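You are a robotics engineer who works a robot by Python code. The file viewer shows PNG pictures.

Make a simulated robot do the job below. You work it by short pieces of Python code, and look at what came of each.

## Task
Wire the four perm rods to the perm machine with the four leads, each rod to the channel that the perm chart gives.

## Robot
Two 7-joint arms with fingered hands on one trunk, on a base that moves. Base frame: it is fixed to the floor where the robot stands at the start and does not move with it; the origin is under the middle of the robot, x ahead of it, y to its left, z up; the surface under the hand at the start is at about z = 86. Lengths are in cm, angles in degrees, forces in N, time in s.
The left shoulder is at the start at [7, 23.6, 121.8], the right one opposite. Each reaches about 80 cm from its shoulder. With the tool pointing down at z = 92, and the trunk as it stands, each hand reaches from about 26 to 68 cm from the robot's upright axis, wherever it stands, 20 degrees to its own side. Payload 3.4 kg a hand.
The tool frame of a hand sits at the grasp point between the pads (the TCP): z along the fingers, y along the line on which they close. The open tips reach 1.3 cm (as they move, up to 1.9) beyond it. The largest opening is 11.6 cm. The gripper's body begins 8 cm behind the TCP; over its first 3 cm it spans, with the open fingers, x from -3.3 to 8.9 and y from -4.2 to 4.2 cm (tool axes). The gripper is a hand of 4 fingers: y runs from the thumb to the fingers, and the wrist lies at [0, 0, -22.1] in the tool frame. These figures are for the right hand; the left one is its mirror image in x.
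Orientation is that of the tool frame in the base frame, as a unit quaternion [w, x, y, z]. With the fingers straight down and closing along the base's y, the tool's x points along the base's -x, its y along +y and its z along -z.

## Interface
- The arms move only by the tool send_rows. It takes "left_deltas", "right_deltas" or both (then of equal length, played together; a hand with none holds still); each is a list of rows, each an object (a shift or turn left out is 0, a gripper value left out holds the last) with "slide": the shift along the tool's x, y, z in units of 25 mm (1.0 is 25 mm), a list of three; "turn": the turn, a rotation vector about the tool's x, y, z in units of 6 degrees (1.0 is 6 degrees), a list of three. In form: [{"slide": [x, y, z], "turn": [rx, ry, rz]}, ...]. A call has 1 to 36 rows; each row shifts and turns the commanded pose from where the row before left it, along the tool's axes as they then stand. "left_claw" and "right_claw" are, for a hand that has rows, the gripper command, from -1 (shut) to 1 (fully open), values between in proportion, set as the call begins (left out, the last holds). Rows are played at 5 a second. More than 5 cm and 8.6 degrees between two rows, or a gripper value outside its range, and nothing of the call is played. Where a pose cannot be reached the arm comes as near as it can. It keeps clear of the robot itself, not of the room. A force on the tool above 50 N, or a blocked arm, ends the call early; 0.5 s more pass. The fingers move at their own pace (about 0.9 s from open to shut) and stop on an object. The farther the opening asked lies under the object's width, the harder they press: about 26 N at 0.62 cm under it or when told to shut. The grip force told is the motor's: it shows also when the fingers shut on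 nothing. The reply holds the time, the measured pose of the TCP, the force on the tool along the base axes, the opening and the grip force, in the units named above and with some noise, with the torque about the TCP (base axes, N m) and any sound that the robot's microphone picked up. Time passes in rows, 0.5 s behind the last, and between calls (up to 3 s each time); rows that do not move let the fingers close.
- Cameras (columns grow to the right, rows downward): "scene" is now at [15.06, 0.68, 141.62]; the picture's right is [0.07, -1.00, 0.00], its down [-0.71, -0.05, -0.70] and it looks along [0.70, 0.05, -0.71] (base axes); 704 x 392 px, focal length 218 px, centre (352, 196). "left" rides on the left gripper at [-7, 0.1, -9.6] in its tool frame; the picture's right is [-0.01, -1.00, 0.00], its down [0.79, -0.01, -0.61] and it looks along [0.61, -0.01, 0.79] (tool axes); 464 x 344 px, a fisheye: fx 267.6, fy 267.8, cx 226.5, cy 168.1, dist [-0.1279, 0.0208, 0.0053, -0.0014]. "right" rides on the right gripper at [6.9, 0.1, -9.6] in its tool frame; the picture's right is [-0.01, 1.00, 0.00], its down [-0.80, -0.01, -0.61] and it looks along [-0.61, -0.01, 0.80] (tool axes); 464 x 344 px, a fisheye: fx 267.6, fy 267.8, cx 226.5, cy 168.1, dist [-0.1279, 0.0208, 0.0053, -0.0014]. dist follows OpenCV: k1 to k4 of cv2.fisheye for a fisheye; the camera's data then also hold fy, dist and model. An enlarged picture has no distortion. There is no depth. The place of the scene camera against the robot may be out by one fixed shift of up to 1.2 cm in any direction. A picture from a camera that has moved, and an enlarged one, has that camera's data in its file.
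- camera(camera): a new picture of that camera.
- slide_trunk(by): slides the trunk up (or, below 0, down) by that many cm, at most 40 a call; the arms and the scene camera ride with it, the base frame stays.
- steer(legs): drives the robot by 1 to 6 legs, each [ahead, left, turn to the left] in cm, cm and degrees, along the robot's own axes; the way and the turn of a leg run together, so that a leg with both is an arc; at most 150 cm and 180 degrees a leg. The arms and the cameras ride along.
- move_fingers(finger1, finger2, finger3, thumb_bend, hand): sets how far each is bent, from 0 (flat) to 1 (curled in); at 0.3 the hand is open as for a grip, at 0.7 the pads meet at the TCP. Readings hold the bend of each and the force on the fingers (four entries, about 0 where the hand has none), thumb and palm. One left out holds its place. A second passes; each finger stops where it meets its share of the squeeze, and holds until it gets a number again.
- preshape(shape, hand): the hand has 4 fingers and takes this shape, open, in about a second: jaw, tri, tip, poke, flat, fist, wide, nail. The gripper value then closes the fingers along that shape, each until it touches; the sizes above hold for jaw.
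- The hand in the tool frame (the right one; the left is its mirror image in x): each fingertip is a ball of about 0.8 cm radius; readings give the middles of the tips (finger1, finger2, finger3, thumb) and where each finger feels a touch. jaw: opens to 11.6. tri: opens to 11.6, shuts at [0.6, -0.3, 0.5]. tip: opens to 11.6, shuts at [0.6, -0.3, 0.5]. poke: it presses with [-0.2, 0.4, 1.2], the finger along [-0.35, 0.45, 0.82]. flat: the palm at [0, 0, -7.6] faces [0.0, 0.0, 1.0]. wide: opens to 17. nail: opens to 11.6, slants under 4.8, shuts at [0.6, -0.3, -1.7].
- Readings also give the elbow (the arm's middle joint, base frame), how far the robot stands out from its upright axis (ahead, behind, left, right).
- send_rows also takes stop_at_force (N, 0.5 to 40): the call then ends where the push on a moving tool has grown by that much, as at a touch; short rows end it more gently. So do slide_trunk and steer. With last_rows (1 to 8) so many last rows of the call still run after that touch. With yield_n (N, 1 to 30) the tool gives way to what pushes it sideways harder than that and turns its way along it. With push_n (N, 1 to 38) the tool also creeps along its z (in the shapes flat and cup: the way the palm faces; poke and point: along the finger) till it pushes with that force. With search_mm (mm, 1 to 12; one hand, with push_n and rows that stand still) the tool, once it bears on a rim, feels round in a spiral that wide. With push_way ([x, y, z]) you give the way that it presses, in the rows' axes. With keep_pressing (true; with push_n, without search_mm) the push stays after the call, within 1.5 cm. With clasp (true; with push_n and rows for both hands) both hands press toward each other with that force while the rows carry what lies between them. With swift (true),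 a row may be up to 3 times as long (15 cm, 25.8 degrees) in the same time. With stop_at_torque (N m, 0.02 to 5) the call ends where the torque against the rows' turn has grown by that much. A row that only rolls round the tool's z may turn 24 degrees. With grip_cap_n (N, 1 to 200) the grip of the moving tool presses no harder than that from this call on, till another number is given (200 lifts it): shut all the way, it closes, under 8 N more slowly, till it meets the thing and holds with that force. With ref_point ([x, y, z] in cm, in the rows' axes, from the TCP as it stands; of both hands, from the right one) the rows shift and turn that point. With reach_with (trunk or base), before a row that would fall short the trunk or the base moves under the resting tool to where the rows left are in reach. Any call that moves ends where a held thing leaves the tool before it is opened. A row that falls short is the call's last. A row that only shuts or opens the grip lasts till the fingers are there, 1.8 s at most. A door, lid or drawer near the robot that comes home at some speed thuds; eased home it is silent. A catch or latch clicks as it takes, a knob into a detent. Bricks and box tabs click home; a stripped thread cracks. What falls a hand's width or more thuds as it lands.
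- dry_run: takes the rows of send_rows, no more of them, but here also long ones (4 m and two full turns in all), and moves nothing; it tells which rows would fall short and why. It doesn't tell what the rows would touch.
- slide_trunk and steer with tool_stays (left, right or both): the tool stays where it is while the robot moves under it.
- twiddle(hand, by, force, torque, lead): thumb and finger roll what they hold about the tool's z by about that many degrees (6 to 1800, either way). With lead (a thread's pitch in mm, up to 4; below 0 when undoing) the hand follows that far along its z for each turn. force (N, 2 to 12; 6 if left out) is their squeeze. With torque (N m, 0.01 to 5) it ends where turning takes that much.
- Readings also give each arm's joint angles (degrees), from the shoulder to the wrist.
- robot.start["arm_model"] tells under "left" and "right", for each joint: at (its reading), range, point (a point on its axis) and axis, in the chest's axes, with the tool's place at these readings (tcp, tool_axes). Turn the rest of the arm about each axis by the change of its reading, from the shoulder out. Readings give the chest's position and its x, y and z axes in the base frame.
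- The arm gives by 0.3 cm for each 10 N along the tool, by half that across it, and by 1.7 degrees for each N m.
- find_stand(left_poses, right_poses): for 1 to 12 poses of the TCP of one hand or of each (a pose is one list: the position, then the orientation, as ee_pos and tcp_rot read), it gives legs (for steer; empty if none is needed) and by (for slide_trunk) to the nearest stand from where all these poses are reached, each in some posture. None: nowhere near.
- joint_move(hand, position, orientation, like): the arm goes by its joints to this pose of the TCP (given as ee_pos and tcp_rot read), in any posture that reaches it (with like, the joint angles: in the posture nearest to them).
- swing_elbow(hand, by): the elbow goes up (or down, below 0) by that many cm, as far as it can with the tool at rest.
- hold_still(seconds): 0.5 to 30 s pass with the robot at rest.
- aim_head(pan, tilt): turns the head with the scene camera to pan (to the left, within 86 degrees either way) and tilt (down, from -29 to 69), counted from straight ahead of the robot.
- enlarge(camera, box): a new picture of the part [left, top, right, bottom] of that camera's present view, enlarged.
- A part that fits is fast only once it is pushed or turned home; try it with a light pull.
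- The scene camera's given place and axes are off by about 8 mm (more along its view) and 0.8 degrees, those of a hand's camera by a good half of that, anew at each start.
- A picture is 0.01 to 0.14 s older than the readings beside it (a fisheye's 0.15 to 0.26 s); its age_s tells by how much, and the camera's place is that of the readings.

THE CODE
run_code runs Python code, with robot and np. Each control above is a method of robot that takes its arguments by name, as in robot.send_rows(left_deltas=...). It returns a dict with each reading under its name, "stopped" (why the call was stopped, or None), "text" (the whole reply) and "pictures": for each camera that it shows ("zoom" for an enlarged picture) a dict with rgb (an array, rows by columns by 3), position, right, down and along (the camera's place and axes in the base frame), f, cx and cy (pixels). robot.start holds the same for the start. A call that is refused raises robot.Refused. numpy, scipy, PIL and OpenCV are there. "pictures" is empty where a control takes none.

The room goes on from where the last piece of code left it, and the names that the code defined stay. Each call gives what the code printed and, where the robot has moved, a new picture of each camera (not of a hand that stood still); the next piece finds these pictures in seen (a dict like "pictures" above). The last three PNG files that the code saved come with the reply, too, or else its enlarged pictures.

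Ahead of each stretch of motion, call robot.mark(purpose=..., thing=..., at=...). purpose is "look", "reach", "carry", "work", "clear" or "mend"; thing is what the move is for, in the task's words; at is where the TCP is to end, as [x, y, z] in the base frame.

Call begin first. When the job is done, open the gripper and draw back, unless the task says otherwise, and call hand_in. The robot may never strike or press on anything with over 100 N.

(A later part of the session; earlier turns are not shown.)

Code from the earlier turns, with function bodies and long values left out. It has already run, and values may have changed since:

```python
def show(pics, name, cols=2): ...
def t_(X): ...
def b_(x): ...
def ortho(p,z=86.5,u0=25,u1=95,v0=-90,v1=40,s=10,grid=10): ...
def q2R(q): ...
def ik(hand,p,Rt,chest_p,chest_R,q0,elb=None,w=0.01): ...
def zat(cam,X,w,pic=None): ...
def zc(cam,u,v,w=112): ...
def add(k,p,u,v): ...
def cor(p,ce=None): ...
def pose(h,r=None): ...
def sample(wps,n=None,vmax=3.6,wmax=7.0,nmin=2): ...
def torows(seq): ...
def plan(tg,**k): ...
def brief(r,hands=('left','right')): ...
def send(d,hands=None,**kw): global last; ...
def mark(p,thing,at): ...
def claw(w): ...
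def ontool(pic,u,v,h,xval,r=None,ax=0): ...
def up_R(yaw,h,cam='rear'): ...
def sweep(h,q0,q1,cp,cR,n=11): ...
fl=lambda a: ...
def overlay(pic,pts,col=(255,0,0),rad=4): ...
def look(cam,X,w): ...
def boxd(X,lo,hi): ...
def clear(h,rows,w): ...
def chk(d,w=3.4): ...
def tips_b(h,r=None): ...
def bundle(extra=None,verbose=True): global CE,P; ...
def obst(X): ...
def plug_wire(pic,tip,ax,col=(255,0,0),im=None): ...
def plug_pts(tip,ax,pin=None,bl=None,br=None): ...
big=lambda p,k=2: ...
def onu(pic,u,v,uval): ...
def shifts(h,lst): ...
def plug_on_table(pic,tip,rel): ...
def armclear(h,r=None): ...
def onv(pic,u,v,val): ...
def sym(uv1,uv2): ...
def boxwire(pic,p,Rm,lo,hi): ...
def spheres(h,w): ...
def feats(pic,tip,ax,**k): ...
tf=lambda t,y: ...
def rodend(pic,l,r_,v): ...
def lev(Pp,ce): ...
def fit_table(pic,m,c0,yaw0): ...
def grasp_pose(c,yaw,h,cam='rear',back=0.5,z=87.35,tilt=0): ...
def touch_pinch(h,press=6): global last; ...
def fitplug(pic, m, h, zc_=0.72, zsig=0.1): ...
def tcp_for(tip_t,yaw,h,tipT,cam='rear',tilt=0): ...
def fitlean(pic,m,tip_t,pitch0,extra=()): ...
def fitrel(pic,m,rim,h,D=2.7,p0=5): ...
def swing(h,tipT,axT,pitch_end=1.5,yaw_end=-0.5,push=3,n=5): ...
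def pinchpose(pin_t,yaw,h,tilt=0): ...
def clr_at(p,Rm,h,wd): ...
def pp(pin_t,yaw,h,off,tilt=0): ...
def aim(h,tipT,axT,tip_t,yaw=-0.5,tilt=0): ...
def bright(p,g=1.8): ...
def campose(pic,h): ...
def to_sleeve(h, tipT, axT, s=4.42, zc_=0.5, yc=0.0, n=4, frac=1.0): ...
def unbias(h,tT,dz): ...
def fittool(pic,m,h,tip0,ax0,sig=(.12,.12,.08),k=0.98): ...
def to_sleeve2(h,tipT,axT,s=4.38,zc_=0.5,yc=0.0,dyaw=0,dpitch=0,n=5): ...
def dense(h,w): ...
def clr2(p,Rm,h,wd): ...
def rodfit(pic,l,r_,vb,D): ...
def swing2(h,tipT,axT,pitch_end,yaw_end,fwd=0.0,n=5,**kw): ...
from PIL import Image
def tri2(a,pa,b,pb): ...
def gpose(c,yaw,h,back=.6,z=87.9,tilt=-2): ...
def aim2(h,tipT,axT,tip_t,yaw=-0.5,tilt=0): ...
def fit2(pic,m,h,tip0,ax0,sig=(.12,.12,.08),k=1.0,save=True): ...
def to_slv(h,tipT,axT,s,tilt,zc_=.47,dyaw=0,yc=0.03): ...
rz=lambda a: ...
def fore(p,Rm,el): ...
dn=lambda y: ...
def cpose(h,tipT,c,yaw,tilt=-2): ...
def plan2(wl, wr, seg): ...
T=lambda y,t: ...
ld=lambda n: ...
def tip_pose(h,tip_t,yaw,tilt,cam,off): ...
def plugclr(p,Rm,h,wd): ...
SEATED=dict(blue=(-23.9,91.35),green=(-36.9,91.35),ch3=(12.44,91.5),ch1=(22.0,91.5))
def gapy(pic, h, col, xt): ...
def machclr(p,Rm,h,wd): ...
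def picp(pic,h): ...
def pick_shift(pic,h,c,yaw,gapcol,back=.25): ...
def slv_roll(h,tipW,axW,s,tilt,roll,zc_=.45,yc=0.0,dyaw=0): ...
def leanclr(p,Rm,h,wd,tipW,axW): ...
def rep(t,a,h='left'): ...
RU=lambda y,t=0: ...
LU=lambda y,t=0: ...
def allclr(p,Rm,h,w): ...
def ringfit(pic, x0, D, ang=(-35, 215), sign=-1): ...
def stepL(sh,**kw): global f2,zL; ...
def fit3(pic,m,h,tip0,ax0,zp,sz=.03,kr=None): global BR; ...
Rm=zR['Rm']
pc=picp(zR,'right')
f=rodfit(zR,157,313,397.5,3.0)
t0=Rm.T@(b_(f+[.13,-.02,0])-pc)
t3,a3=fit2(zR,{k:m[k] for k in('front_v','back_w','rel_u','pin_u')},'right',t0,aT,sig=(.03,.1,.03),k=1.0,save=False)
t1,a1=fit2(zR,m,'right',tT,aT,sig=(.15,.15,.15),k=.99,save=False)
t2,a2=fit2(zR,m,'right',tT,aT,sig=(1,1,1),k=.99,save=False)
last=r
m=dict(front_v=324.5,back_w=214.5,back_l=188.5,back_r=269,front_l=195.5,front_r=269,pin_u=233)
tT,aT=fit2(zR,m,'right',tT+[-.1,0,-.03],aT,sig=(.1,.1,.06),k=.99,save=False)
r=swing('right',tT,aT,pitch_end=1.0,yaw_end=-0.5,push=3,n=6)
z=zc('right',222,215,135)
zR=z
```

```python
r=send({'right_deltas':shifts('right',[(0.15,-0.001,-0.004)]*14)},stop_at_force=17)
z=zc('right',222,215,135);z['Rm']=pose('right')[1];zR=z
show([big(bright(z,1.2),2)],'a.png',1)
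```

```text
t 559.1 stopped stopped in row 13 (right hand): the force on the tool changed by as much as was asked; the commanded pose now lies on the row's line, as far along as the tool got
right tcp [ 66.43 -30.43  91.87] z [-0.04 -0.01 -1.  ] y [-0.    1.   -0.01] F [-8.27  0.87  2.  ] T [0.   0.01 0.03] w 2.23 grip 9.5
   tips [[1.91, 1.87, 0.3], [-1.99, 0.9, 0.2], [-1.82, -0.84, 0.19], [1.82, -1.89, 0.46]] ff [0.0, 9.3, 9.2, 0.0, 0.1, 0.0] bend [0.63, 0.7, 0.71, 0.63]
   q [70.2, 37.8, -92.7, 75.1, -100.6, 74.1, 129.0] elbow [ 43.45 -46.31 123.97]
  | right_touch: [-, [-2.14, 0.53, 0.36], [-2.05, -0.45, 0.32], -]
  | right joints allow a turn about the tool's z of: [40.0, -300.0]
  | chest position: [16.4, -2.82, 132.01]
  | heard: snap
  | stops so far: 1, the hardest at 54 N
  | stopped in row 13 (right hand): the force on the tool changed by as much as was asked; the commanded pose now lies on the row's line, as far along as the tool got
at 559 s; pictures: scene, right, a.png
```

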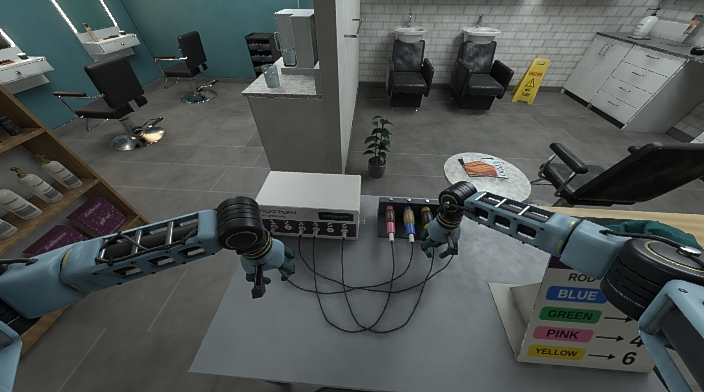

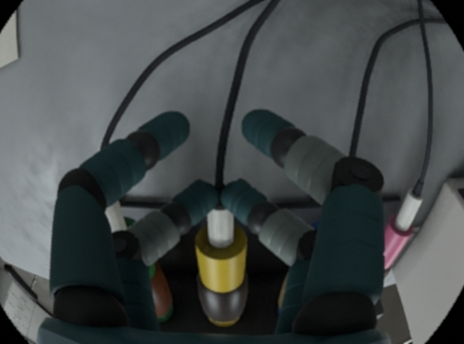

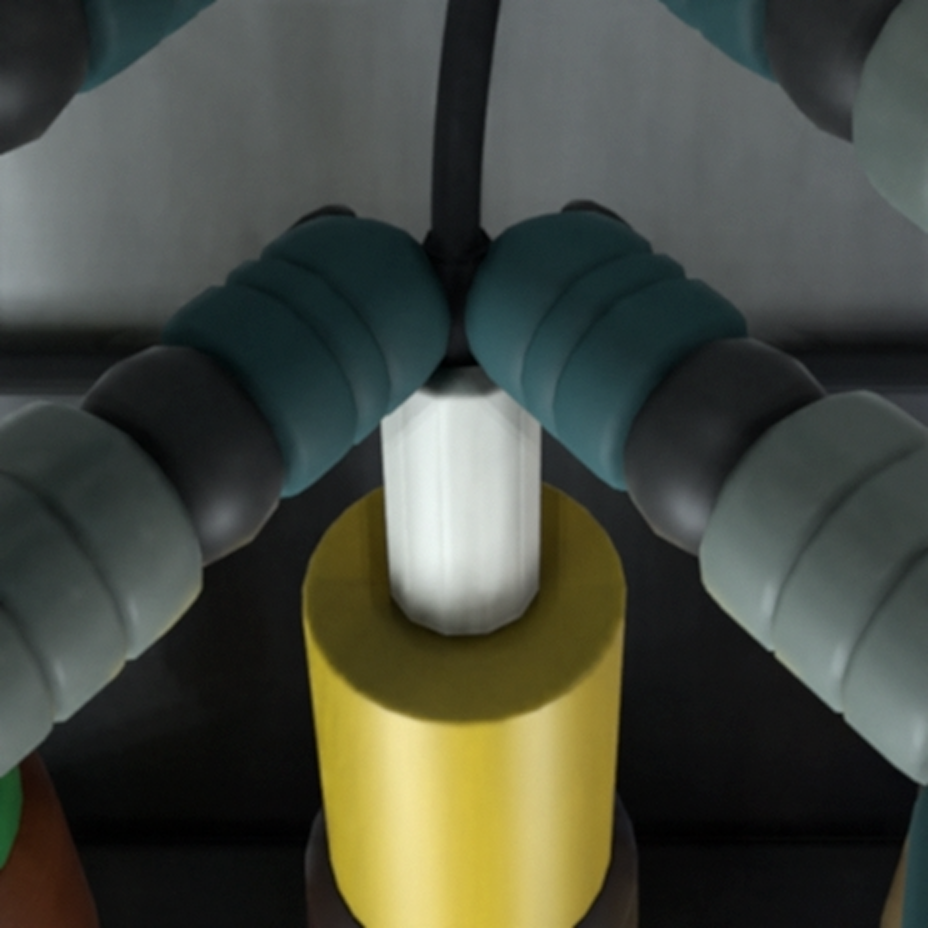

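```python
SEATED['yellow']=(-30.42,91.35)
pr_,Rr=pose('right');pl_,Rl=pose('left')
wr=[(pr_+b_((-.6,0,.05)),Rr),(pr_+b_((-1.6,0,3.0)),Rr),(b_((57,-30,99)),RU(3,2)),(b_((45,-31,103)),RU(8,3))]
wl=[(pl_+b_((-.3,.3,.1)),Rl),(pl_+b_((-2,2,.6)),Rl),(b_((46.5,18.5,102.3)),Rl),(b_((43,22,103)),Rl)]
d,S=plan2(wl,wr,[2.5,3,4,5]);print([min(plugclr(*s,'right',4.0).values()) for s in S['right']]);chk(d,4.0)
cp=np.array(last['chest position']);cRm=np.array(last['chest axes']).T;q=np.array(last['right_joint angles']);mn=99
for s in S['right']:
    q,e,pts=ik('right',s[0],s[1],cp,cRm,q);wr_=s[0]-s[1][:,2]*22.1;X=np.array([t_(wr_+(pts[3]-wr_)*k) for k in np.linspace(0,1,20)]);mn=min(mn,obst(X)['chart'].min())
print('chart',mn,q.round(0))
if mn>7:
    mark('clear','lead',wr[-1][0])
    r=send(d,left_claw=claw(4.0),right_claw=claw(4.0))
```

```text
[1.29, 1.29, 1.29, 1.29, 1.31, 1.61, 2.42, 3.51, 4.97, 7.06, 9.4, 11.64, 14.01, 16.5, 19.08, 21.07, 21.75]
left 16 rows; clearance {}
right 16 rows; clearance {'rods': (2.4, 'mid', 0), 'chart': (9.6, 'knuckle', 12), 'table': (4.5, 'tip', 2)}
left hand would fall short: row 12, 13, 14, 15 (row 12: joint 4 at its end (1 is at the shoulder); short by 0.8 cm and 0.0 degrees; the last pose is in reach with the trunk moved by 5.0 cm; with reach_with the robot looks for a place from which the rows are in reach)
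left fingertips at the last pose, as now bent (base frame): [[33.1, 32.1, 102.5], [36.3, 34.2, 102.8], [34.0, 37.5, 102.7], [30.9, 35.4, 102.3]]
right fingertips at the last pose, as now bent (base frame): [[50.2, -13.6, 102.2], [54.0, -12.7, 102.7], [54.8, -14.2, 102.7], [52.0, -16.9, 102.1]]
chart 10.54288705479541 [  75.   77.  -92.  143. -108.   81.  150.]
t 563.2 stopped None
left tcp [ 45.84  19.1  102.49] z [ 0.09  0.01 -0.99] y [ 0.26 -0.96  0.01] F [-0.09  0.03  0.6 ] T [ 0.02 -0.01 -0.01] w 3.94 grip 0.0
   tips [[-1.89, 2.74, 0.45], [1.89, 2.8, 0.45], [1.98, -2.78, 0.48], [-1.88, -2.74, 0.47]] ff [0.0, 0.0, 0.1, 0.0, 0.0, 0.1] bend [0.56, 0.56, 0.56, 0.56]
   q [47.7, 87.2, -66.4, 144.1, 68.3, -78.6, -15.8] elbow [ 25.34  42.62 130.18]
right tcp [ 52.82 -30.04 100.44] z [ 0.05  0.01 -1.  ] y [-0.08  1.    0.  ] F [0.26 0.44 0.1 ] T [-0.02 -0.03 -0.03] w 3.99 grip 0.0
   tips [[1.86, 2.77, 0.48], [-1.92, 2.8, 0.45], [-1.8, -2.83, 0.44], [1.79, -2.87, 0.49]] ff [0.0, 0.0, 0.0, 0.0, 0.0, 0.0] bend [0.56, 0.56, 0.56, 0.57]
   q [73.4, 64.8, -90.8, 125.6, -107.6, 79.5, 147.9] elbow [ 34.9  -54.99 127.91]
  | left hand out of reach, approached as far as the arm can: row 12 (row 12: joint 4 at its end (1 is at the shoulder); short by 0.7 cm and 0.0 degrees)
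  | left joints allow a turn about the tool's z of: [150.0, -180.0]
  | right joints allow a turn about the tool's z of: [20.0, -320.0]
  | chest position: [16.6, -2.9, 132.02]
  | stops so far: 1, the hardest at 54 N
at 563 s; pictures: scene, right, left
```

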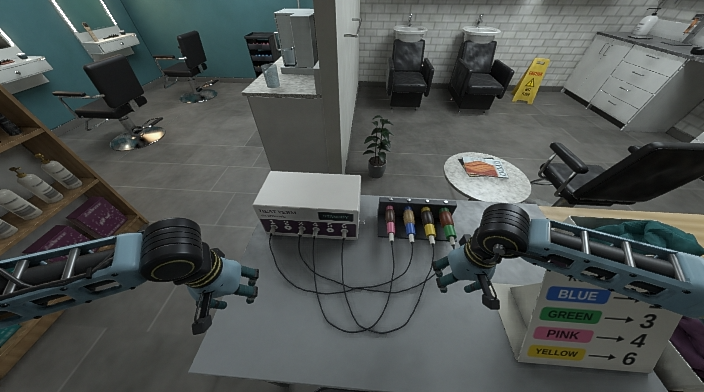

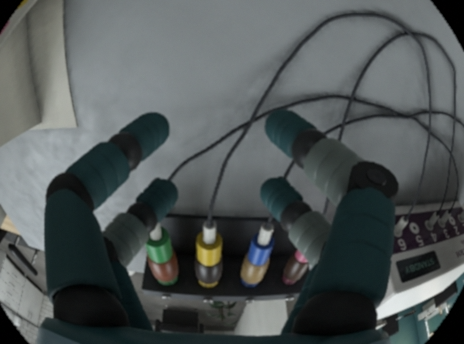

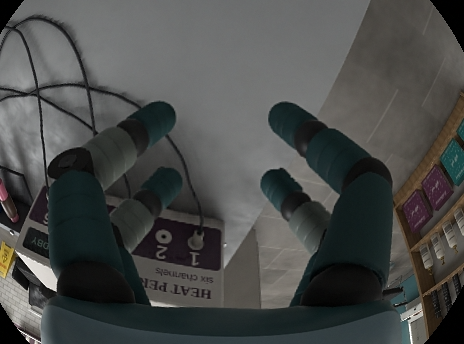

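```python
z1=look('scene',b_((70,10,91)),125);z2=look('scene',b_((72,-27,91)),105);z3=look('scene',b_((56,-6,86.3)),250);z4=look('scene',b_((47,-60,98)),190)
show([z1,z2,z3,z4],'a.png',2)
ps=robot.camera(camera='scene')['pictures']['scene'];ps['cam']='scene'
Image.fromarray(ortho(cor(ps),86.3,34,85,-46,32,14,0)).save('c.png')
```

```text
at 563 s; pictures: a.png, c.png
```

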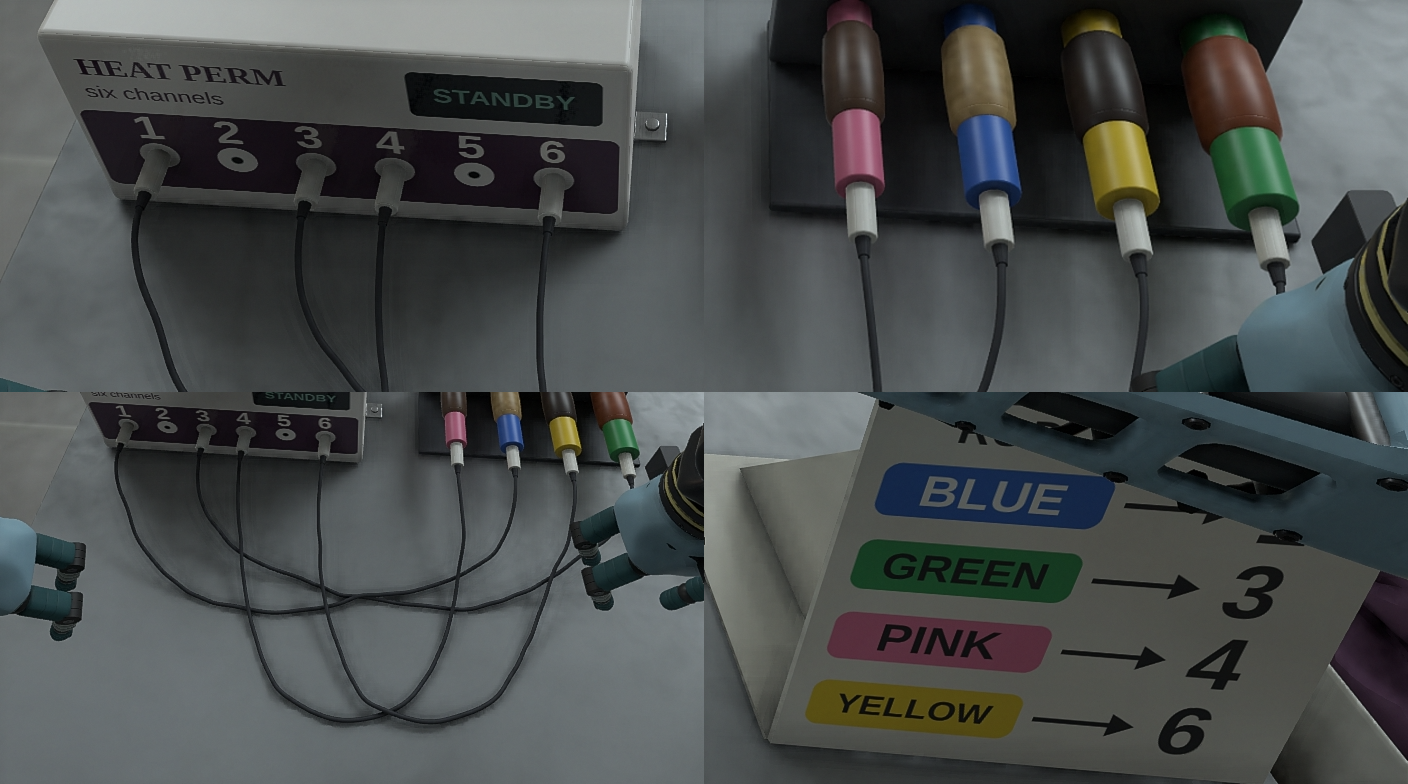

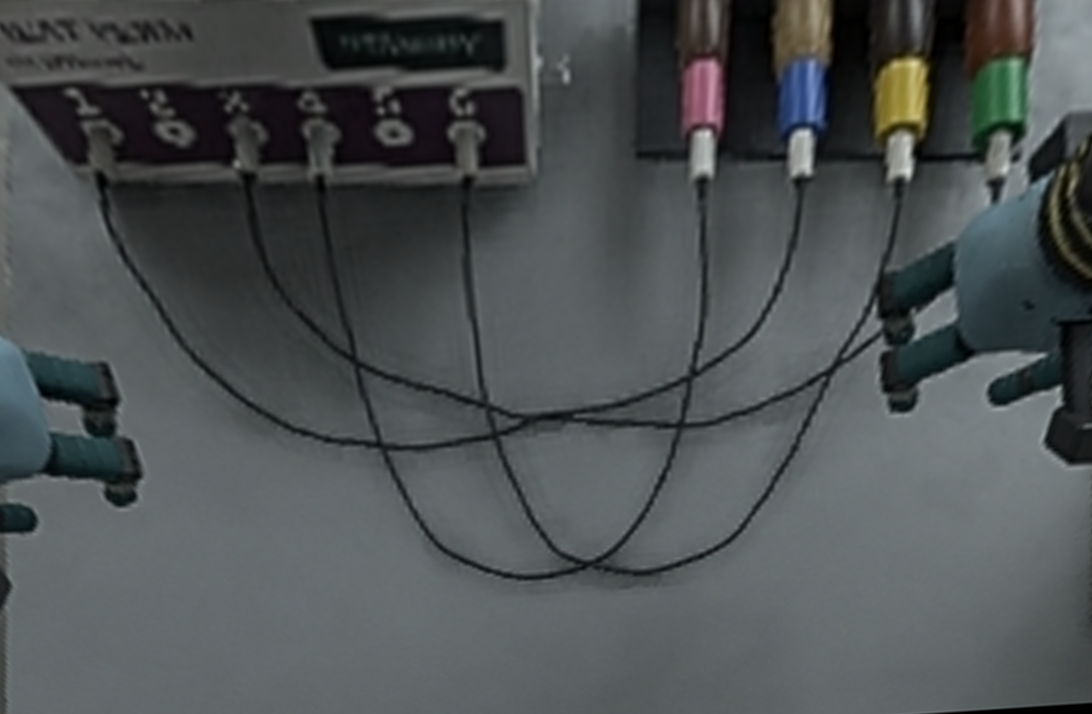

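```python
z1=look('scene',b_((55.3,-7.5,86.3)),70);z2=look('scene',b_((71,17,91.5)),60);z3=look('scene',b_((71,3,91.5)),60)
show([big(bright(z1,1.5),2)],'a.png',1);show([bright(z2,1.5),bright(z3,1.5)],'b.png',2)
```

```text
at 563 s; pictures: a.png, b.png
```

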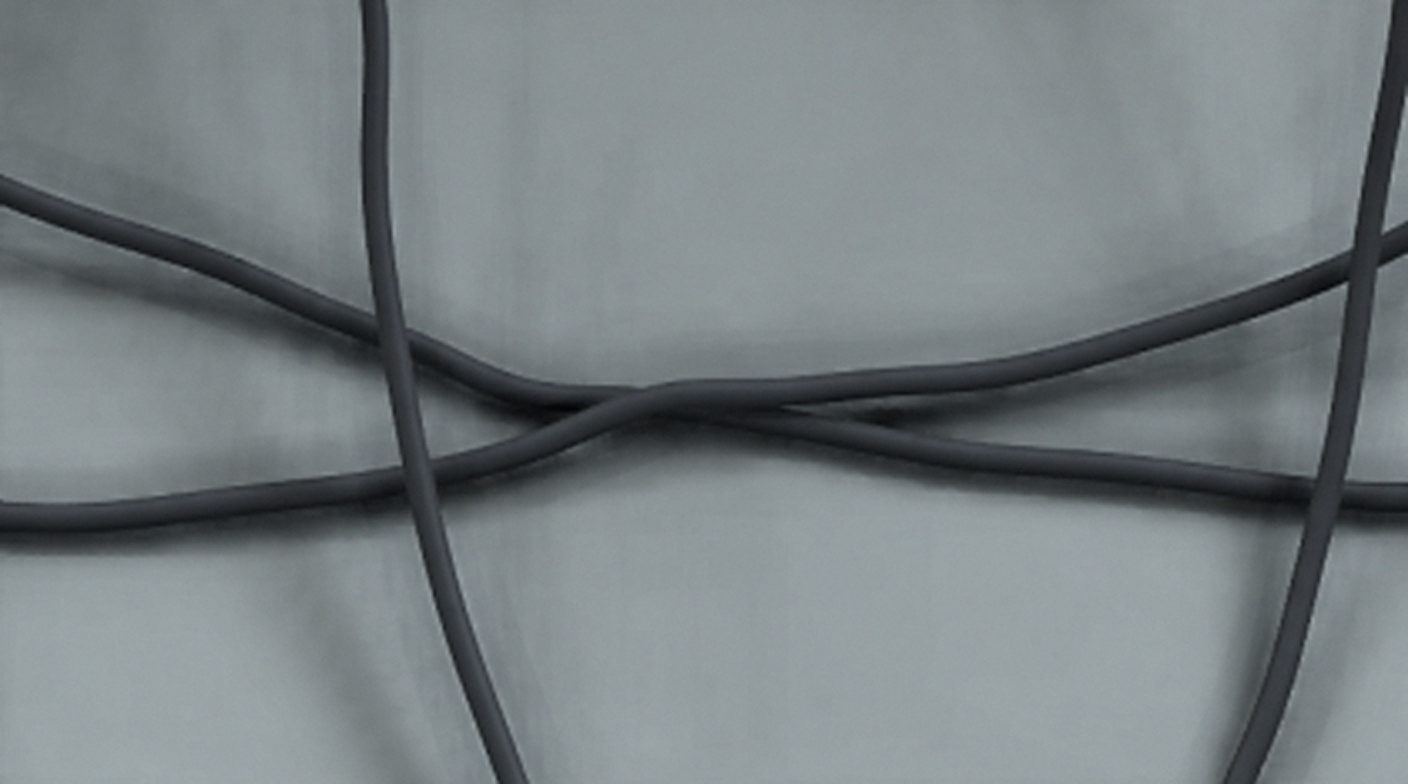

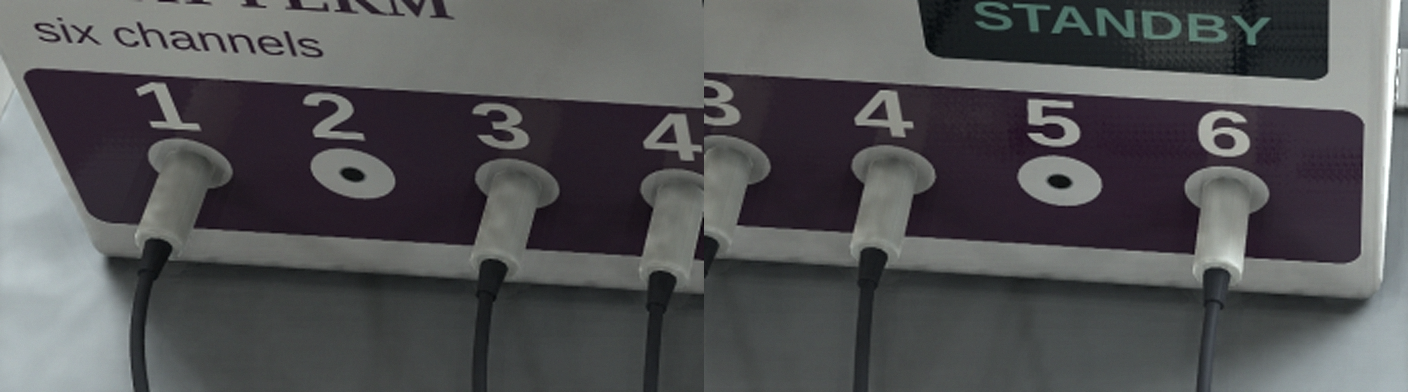

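Request:
hand_in()

```text
Handed in.
```

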